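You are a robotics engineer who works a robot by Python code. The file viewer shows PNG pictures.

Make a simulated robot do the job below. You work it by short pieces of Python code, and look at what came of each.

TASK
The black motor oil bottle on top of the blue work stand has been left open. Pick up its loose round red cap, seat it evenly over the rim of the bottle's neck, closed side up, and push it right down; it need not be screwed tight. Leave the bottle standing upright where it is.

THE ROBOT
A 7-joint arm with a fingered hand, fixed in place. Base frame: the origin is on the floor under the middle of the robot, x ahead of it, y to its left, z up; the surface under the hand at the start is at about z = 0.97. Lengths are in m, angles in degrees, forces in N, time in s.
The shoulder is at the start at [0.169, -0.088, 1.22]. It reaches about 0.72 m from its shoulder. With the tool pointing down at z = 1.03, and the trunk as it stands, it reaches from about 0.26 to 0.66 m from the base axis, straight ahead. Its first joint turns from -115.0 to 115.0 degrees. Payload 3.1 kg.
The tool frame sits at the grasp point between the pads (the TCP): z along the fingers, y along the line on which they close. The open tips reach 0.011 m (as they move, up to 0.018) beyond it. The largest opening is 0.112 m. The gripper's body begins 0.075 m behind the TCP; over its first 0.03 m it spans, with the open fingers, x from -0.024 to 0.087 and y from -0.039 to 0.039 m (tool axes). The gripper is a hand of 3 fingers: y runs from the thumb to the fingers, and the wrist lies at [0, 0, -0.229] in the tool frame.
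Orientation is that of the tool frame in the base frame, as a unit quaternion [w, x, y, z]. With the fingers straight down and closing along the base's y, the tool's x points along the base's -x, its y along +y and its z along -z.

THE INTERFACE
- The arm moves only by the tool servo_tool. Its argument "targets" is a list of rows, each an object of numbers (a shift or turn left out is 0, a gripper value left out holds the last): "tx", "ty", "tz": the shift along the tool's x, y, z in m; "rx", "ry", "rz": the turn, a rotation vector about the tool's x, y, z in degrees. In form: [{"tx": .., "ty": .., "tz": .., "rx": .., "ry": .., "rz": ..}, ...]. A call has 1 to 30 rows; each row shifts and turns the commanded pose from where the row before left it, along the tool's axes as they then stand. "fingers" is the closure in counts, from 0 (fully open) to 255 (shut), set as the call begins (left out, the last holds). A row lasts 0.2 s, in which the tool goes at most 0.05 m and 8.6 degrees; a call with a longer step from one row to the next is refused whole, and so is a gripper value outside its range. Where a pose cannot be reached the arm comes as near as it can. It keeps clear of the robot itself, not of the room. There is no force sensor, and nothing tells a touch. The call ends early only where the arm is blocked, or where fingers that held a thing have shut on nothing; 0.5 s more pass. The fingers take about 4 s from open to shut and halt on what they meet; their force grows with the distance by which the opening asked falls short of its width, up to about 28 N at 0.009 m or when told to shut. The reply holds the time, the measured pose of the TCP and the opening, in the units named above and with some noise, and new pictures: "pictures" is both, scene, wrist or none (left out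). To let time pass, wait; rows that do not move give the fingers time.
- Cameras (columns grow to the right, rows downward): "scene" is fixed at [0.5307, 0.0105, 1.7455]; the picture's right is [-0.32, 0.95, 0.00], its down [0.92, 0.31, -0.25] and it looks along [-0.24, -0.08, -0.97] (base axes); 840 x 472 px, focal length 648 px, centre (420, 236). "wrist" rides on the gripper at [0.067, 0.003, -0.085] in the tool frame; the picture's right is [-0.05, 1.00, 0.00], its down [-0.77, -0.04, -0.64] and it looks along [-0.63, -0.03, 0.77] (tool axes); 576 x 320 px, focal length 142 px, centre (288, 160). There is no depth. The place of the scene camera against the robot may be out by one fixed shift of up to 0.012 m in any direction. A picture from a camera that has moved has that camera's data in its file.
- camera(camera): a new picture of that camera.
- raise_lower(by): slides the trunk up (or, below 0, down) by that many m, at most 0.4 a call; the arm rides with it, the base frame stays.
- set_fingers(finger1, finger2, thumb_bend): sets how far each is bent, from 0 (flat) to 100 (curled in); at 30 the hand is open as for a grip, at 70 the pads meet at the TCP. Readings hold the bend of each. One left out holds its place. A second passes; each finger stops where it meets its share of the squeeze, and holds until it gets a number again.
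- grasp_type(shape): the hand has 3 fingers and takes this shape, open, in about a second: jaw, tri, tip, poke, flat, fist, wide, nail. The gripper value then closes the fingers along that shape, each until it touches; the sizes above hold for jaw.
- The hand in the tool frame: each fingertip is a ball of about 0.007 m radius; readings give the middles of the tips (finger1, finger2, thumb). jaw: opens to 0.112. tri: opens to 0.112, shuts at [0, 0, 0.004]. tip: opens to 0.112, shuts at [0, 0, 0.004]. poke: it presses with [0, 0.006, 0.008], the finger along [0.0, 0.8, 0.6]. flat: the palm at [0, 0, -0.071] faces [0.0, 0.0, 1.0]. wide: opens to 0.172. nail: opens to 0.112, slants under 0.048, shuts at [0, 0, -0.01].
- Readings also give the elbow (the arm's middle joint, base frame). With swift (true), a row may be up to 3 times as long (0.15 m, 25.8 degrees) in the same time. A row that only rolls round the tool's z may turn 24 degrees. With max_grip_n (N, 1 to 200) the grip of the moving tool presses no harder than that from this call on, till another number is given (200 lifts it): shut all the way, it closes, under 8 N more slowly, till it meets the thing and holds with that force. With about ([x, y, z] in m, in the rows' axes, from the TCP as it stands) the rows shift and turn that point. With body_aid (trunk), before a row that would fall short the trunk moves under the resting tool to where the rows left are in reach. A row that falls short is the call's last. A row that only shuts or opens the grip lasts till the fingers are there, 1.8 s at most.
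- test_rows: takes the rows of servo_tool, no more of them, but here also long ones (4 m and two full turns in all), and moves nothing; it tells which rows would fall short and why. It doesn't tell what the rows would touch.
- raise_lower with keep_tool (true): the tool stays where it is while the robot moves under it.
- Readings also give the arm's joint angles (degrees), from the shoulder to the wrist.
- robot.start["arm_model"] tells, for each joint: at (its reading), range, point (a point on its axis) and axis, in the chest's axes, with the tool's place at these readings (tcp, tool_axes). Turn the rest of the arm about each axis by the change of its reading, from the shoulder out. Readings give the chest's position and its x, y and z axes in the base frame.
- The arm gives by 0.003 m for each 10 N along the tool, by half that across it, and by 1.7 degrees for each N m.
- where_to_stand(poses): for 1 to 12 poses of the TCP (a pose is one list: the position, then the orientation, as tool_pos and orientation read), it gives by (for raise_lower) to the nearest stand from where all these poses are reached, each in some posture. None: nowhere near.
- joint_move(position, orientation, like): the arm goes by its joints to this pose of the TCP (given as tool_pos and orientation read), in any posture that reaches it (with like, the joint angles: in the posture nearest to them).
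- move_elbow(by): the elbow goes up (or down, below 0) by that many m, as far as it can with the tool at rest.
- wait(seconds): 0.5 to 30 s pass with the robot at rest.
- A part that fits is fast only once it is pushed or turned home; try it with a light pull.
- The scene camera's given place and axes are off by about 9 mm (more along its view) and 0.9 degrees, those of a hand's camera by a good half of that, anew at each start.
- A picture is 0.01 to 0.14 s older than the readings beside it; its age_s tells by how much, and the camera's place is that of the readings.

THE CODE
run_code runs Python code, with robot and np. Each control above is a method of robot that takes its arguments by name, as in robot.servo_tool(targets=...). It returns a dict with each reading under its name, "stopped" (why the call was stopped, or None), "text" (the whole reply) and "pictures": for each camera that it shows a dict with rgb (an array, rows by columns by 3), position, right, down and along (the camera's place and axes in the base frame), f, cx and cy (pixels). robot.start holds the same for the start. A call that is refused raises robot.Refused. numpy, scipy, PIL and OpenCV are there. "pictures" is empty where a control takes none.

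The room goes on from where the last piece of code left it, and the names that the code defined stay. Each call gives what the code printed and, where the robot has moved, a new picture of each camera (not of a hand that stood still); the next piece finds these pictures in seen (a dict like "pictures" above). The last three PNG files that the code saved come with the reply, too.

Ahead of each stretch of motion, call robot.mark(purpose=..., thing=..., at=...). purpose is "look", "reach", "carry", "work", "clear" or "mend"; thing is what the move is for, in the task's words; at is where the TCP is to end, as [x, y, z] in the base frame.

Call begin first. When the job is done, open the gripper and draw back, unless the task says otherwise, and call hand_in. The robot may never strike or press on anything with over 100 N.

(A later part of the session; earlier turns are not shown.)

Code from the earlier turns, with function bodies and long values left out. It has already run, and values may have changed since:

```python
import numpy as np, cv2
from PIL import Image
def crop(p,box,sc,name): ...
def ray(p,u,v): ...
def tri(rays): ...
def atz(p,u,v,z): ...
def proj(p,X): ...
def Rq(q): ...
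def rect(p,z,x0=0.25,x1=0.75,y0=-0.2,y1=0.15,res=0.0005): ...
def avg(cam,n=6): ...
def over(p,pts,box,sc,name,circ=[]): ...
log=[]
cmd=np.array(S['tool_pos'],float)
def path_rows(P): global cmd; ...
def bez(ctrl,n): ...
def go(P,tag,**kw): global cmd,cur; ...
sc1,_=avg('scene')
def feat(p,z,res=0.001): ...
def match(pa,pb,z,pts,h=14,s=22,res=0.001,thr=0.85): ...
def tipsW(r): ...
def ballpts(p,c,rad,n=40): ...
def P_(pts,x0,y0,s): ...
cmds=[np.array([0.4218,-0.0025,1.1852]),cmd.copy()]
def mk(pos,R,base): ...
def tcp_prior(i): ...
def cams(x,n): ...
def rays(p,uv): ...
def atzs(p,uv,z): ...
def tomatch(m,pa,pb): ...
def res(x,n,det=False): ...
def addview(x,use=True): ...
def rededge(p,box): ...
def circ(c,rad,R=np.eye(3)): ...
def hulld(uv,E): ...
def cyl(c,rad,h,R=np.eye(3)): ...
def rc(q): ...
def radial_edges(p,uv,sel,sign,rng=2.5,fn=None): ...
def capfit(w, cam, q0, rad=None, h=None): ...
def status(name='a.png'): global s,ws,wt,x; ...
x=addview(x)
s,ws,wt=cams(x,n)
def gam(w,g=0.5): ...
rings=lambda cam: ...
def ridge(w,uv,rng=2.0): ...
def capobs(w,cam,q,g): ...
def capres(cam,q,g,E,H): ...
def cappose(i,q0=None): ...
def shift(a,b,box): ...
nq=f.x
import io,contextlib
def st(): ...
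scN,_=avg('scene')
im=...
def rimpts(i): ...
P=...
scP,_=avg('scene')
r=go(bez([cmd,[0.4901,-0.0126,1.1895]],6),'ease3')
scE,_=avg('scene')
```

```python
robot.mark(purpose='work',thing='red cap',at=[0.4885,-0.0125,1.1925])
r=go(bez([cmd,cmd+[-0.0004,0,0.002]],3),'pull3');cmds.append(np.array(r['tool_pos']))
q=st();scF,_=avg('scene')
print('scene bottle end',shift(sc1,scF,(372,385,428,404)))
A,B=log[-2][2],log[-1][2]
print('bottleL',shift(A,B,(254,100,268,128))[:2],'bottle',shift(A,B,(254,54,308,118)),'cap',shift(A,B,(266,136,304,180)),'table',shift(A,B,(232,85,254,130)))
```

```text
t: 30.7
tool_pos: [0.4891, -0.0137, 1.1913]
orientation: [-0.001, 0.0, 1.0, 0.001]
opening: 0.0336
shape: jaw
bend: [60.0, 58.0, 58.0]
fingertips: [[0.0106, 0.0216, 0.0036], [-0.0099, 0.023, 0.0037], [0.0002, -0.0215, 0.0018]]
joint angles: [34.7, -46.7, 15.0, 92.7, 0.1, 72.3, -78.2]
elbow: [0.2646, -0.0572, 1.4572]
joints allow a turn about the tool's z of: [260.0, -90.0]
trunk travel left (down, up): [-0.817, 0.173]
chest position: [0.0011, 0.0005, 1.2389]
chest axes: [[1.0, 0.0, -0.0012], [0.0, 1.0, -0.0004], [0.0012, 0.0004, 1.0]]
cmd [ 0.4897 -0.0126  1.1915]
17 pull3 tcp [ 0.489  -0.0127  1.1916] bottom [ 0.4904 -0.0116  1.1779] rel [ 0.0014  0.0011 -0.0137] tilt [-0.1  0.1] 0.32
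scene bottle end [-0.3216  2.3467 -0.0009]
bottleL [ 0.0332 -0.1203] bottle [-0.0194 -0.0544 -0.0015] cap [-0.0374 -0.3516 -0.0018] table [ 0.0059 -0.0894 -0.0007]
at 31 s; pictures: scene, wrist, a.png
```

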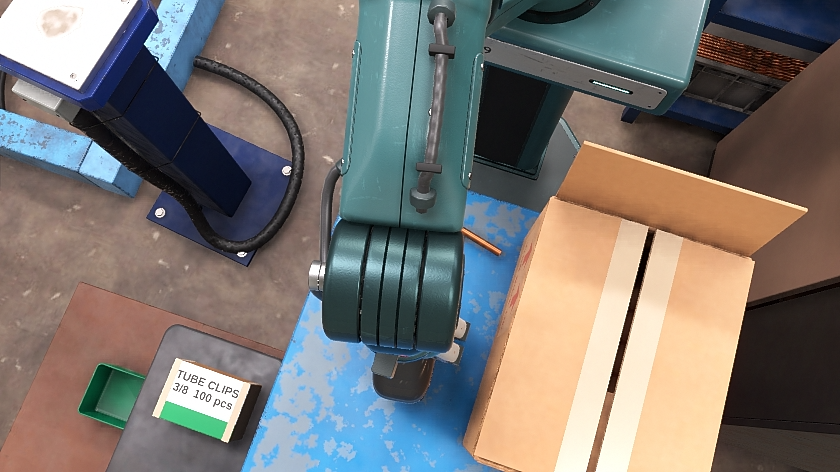

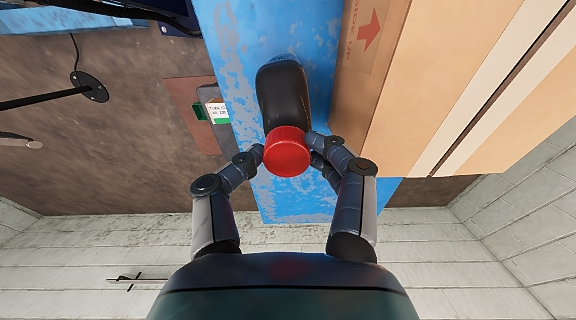

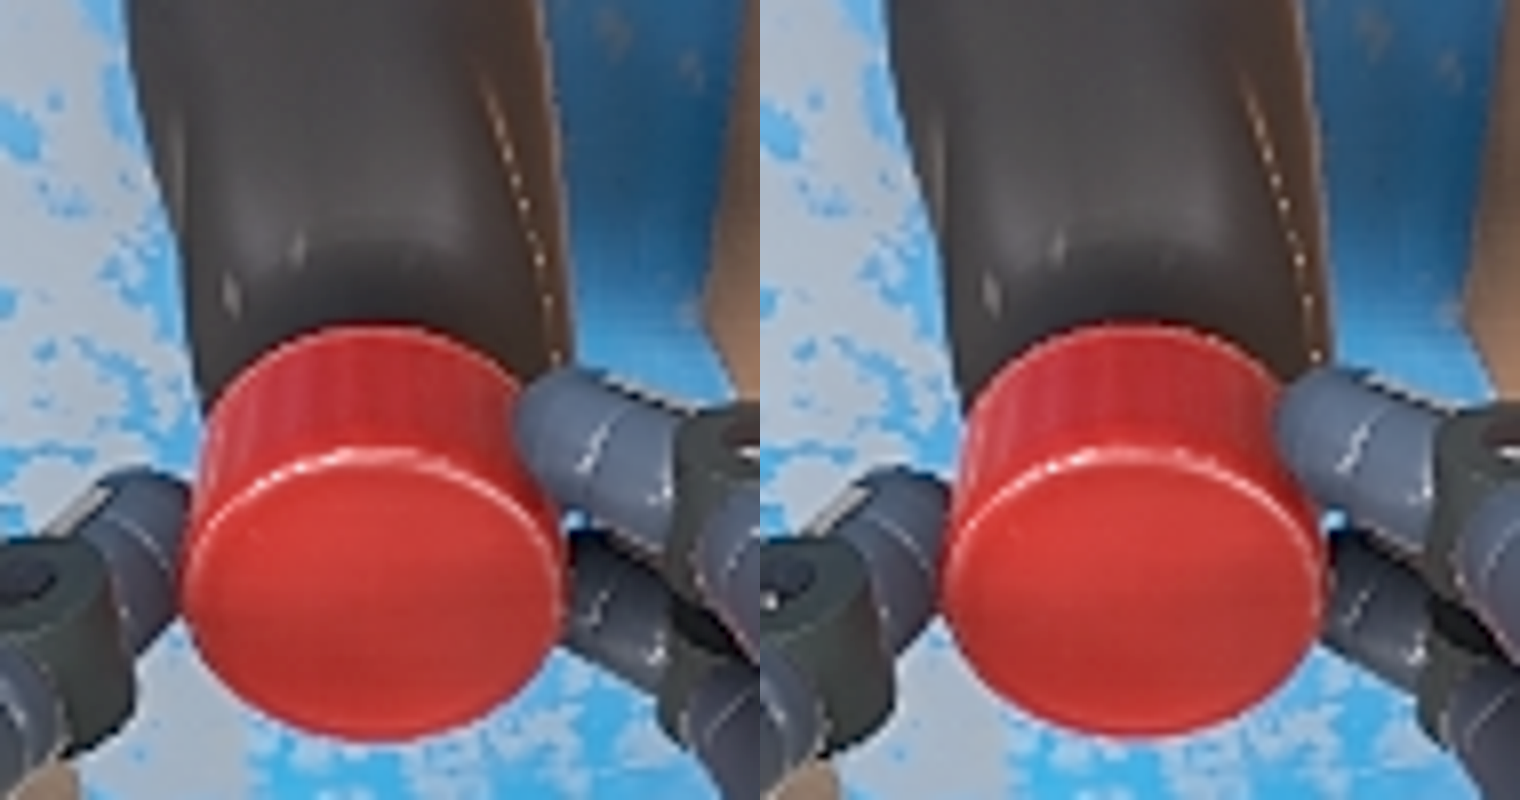

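```python
robot.mark(purpose='work',thing='red cap',at=[0.489,-0.0127,1.191])
r=go(bez([cmd,cmd+[0,0,-0.003]],2),'relax');cmds.append(np.array(r['tool_pos']))
robot.mark(purpose='clear',thing='red cap',at=[0.425,-0.03,1.27])
r=go([cmd.copy()],'open',fingers=112);cmds.append(np.array(r['tool_pos']))
r=go(bez([cmd,[0.4897,-0.0126,1.26],[0.425,-0.03,1.27]],9),'away',fingers=0);cmds.append(np.array(r['tool_pos']))
with contextlib.redirect_stdout(io.StringIO()): x=addview(x)
s,ws,wt=cams(x,len(log))
cappose(len(log)-2)
scZ,_=avg('scene');wZ=log[-1][2]
print('scene bottle end',shift(sc1,scZ,(372,385,428,404)))
cappose(len(log)-1,[0.4905,-0.0115,1.1778,0,0])
im=np.hstack([np.array(Image.fromarray(p['rgb']).crop((360,265,460,415)).resize((600,900),Image.BICUBIC)) for p in (sc1,scZ)]);Image.fromarray(im).save('a.png')
crop(wZ,(250,80,350,190),9,'b.png')
```

```text
t: 31.6
tool_pos: [0.4875, -0.0123, 1.1904]
orientation: [0.001, 0.0, 1.0, 0.001]
opening: 0.0333
shape: jaw
bend: [60.0, 58.0, 58.0]
fingertips: [[0.0104, 0.0213, 0.0042], [-0.0099, 0.023, 0.0037], [0.0002, -0.0215, 0.0018]]
joint angles: [34.8, -46.8, 14.9, 93.1, 0.1, 71.9, -78.1]
elbow: [0.2654, -0.0564, 1.4606]
joints allow a turn about the tool's z of: [260.0, -90.0]
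trunk travel left (down, up): [-0.817, 0.173]
chest position: [0.0006, 0.0005, 1.239]
chest axes: [[1.0, 0.0, -0.0008], [0.0, 1.0, -0.0003], [0.0008, 0.0003, 1.0]]
cmd [ 0.4897 -0.0126  1.1885]
t: 33.1
tool_pos: [0.4889, -0.0135, 1.1907]
orientation: [-0.002, 0.0, 1.0, -0.001]
opening: 0.0621
shape: jaw
bend: [48.0, 48.0, 48.0]
fingertips: [[0.0101, 0.0381, 0.0044], [-0.0105, 0.0381, 0.0041], [-0.0002, -0.0389, 0.0042]]
joint angles: [34.8, -46.9, 15.0, 93.3, 0.0, 71.8, -78.0]
elbow: [0.2673, -0.0609, 1.4568]
joints allow a turn about the tool's z of: [260.0, -90.0]
trunk travel left (down, up): [-0.817, 0.173]
chest position: [0.001, 0.0007, 1.2401]
chest axes: [[1.0, 0.0, -0.0014], [0.0, 1.0, -0.0004], [0.0014, 0.0004, 1.0]]
cmd [ 0.4897 -0.0126  1.1885]
t: 35.2
tool_pos: [0.4237, -0.0304, 1.2701]
orientation: [-0.001, 0.0, 1.0, 0.0]
opening: 0.112
shape: jaw
bend: [30.0, 29.0, 28.0]
fingertips: [[0.0094, 0.063, 0.0051], [-0.0095, 0.0622, 0.0043], [-0.0002, -0.0629, 0.0034]]
joint angles: [36.4, -48.2, -1.7, 94.1, 0.0, 87.5, -78.2]
elbow: [0.1994, -0.0808, 1.477]
joints allow a turn about the tool's z of: [270.0, -100.0]
trunk travel left (down, up): [-0.817, 0.173]
chest position: [0.0004, 0.0005, 1.2398]
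chest axes: [[1.0, 0.0, -0.0009], [0.0, 1.0, -0.0003], [0.0009, 0.0003, 1.0]]
cmd [ 0.425 -0.03   1.27 ]
19 open tcp [ 0.4891 -0.013   1.19  ] bottom [ 0.4903 -0.0121  1.1782] rel [ 0.0012  0.0009 -0.0118] tilt [0.3 0. ] 0.28
scene bottle end [-0.5079  2.0153 -0.0042]
20 away tcp [ 0.4238 -0.0305  1.2704] bottom [ 0.4886 -0.0118  1.1795] rel [ 0.0648  0.0187 -0.0909] tilt [0.7 0.5] 0.3
at 35 s; pictures: scene, wrist, a.png, b.png
```

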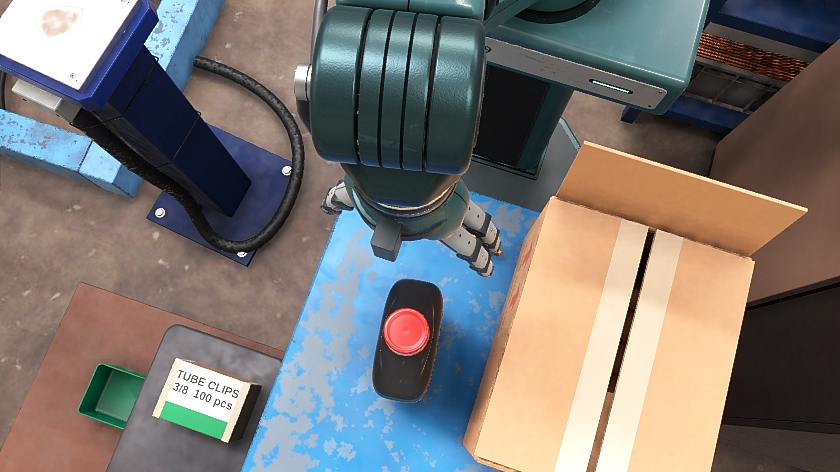

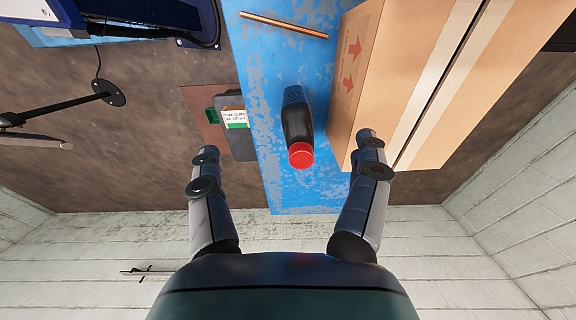

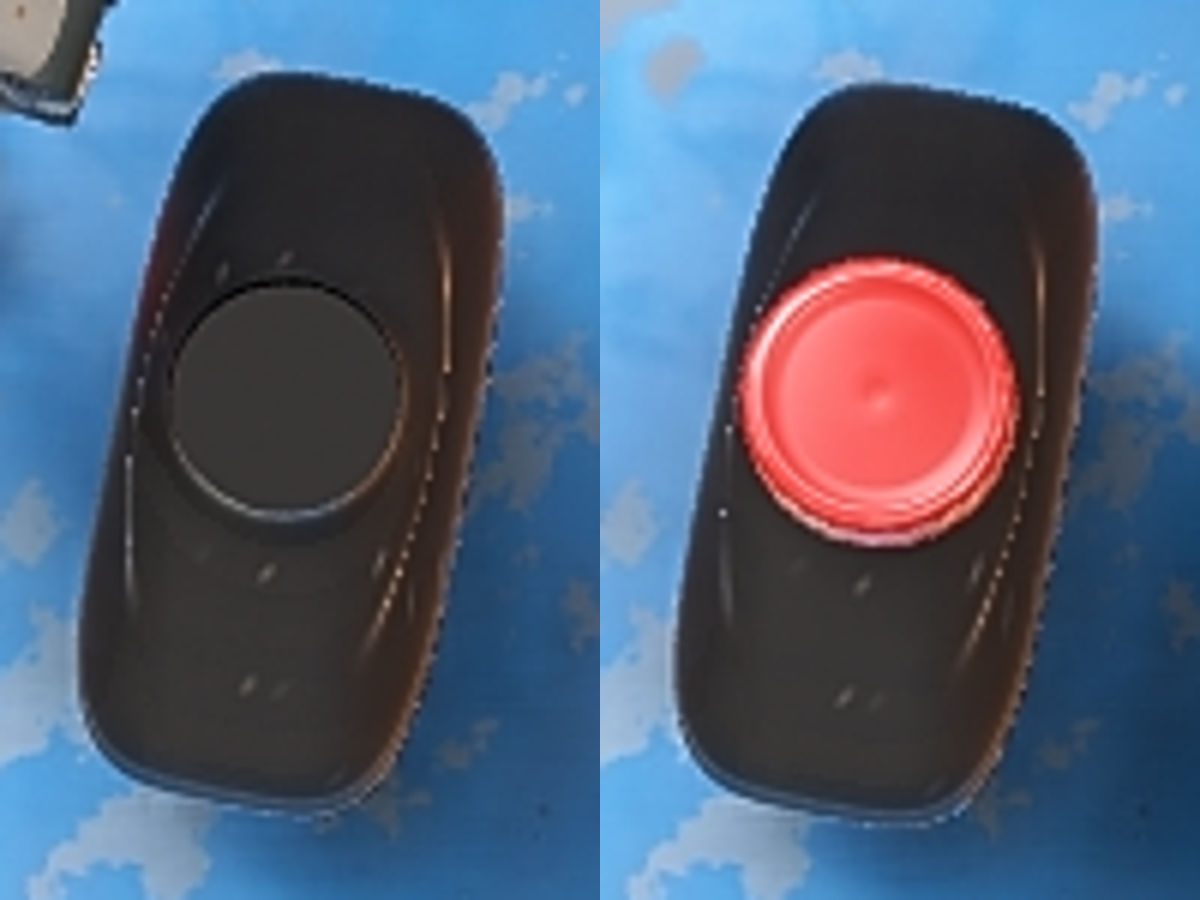

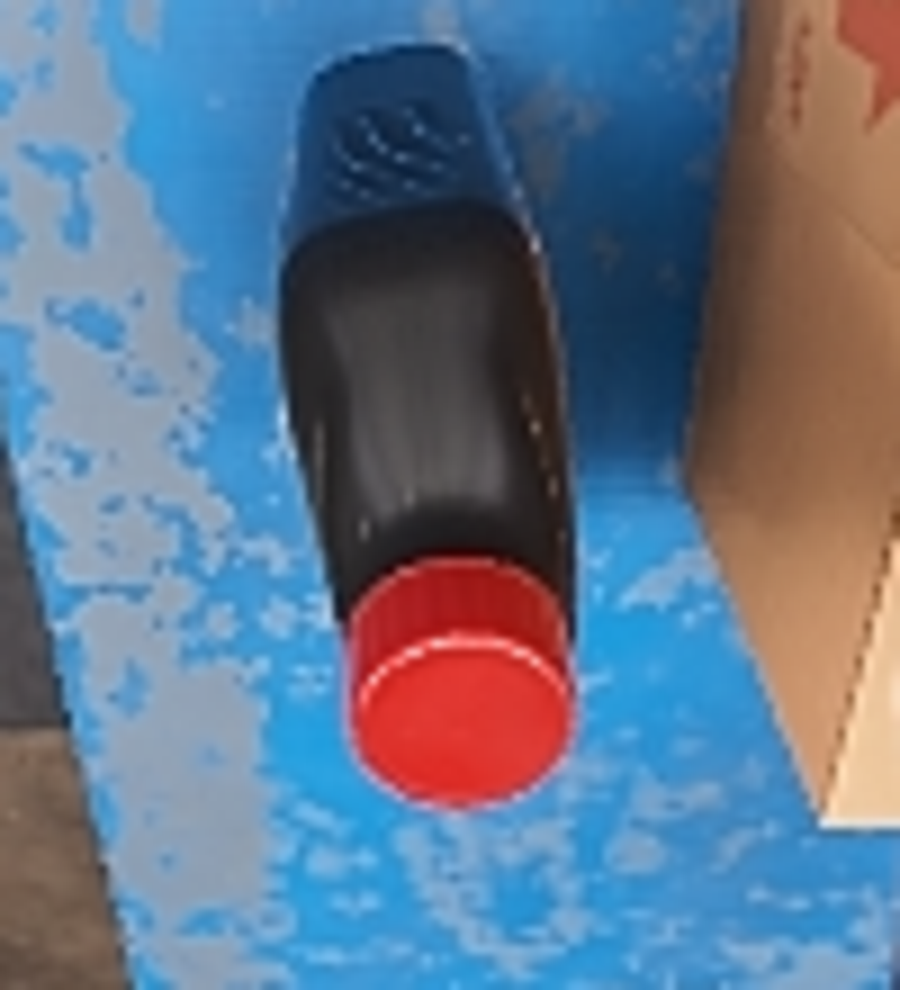

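```python
sh=shift(sc1,scZ,(372,385,428,404))[:2];sh2=shift(sc1,scZ,(388,272,446,300))[:2]
neck=atz(s,*(np.array([408.0,331.7])+(sh+sh2)/2*1.08),1.1802)
capc=atz(s,360+(876-600)/6,265+391/6,1.200)
print(sh,sh2,'neck',neck,'cap',capc,'offset mm',(capc-neck)[:2]*1000)
print('box',shift(sc1,scZ,(540,150,800,420)),'pipe',shift(sc1,scZ,(440,225,505,260)) if False else '')
```

```text
[-0.5079  2.0153] [-0.8406  1.7411] neck [ 0.4925 -0.0142  1.1802] cap [ 0.4917 -0.0155  1.2   ] offset mm [-0.7632 -1.2812]
box [0.0085 0.0266 0.0001] pipe
at 35 s; pictures: none, as the robot has not moved
```

Request:
hand_in()

```text
Handed in.
```

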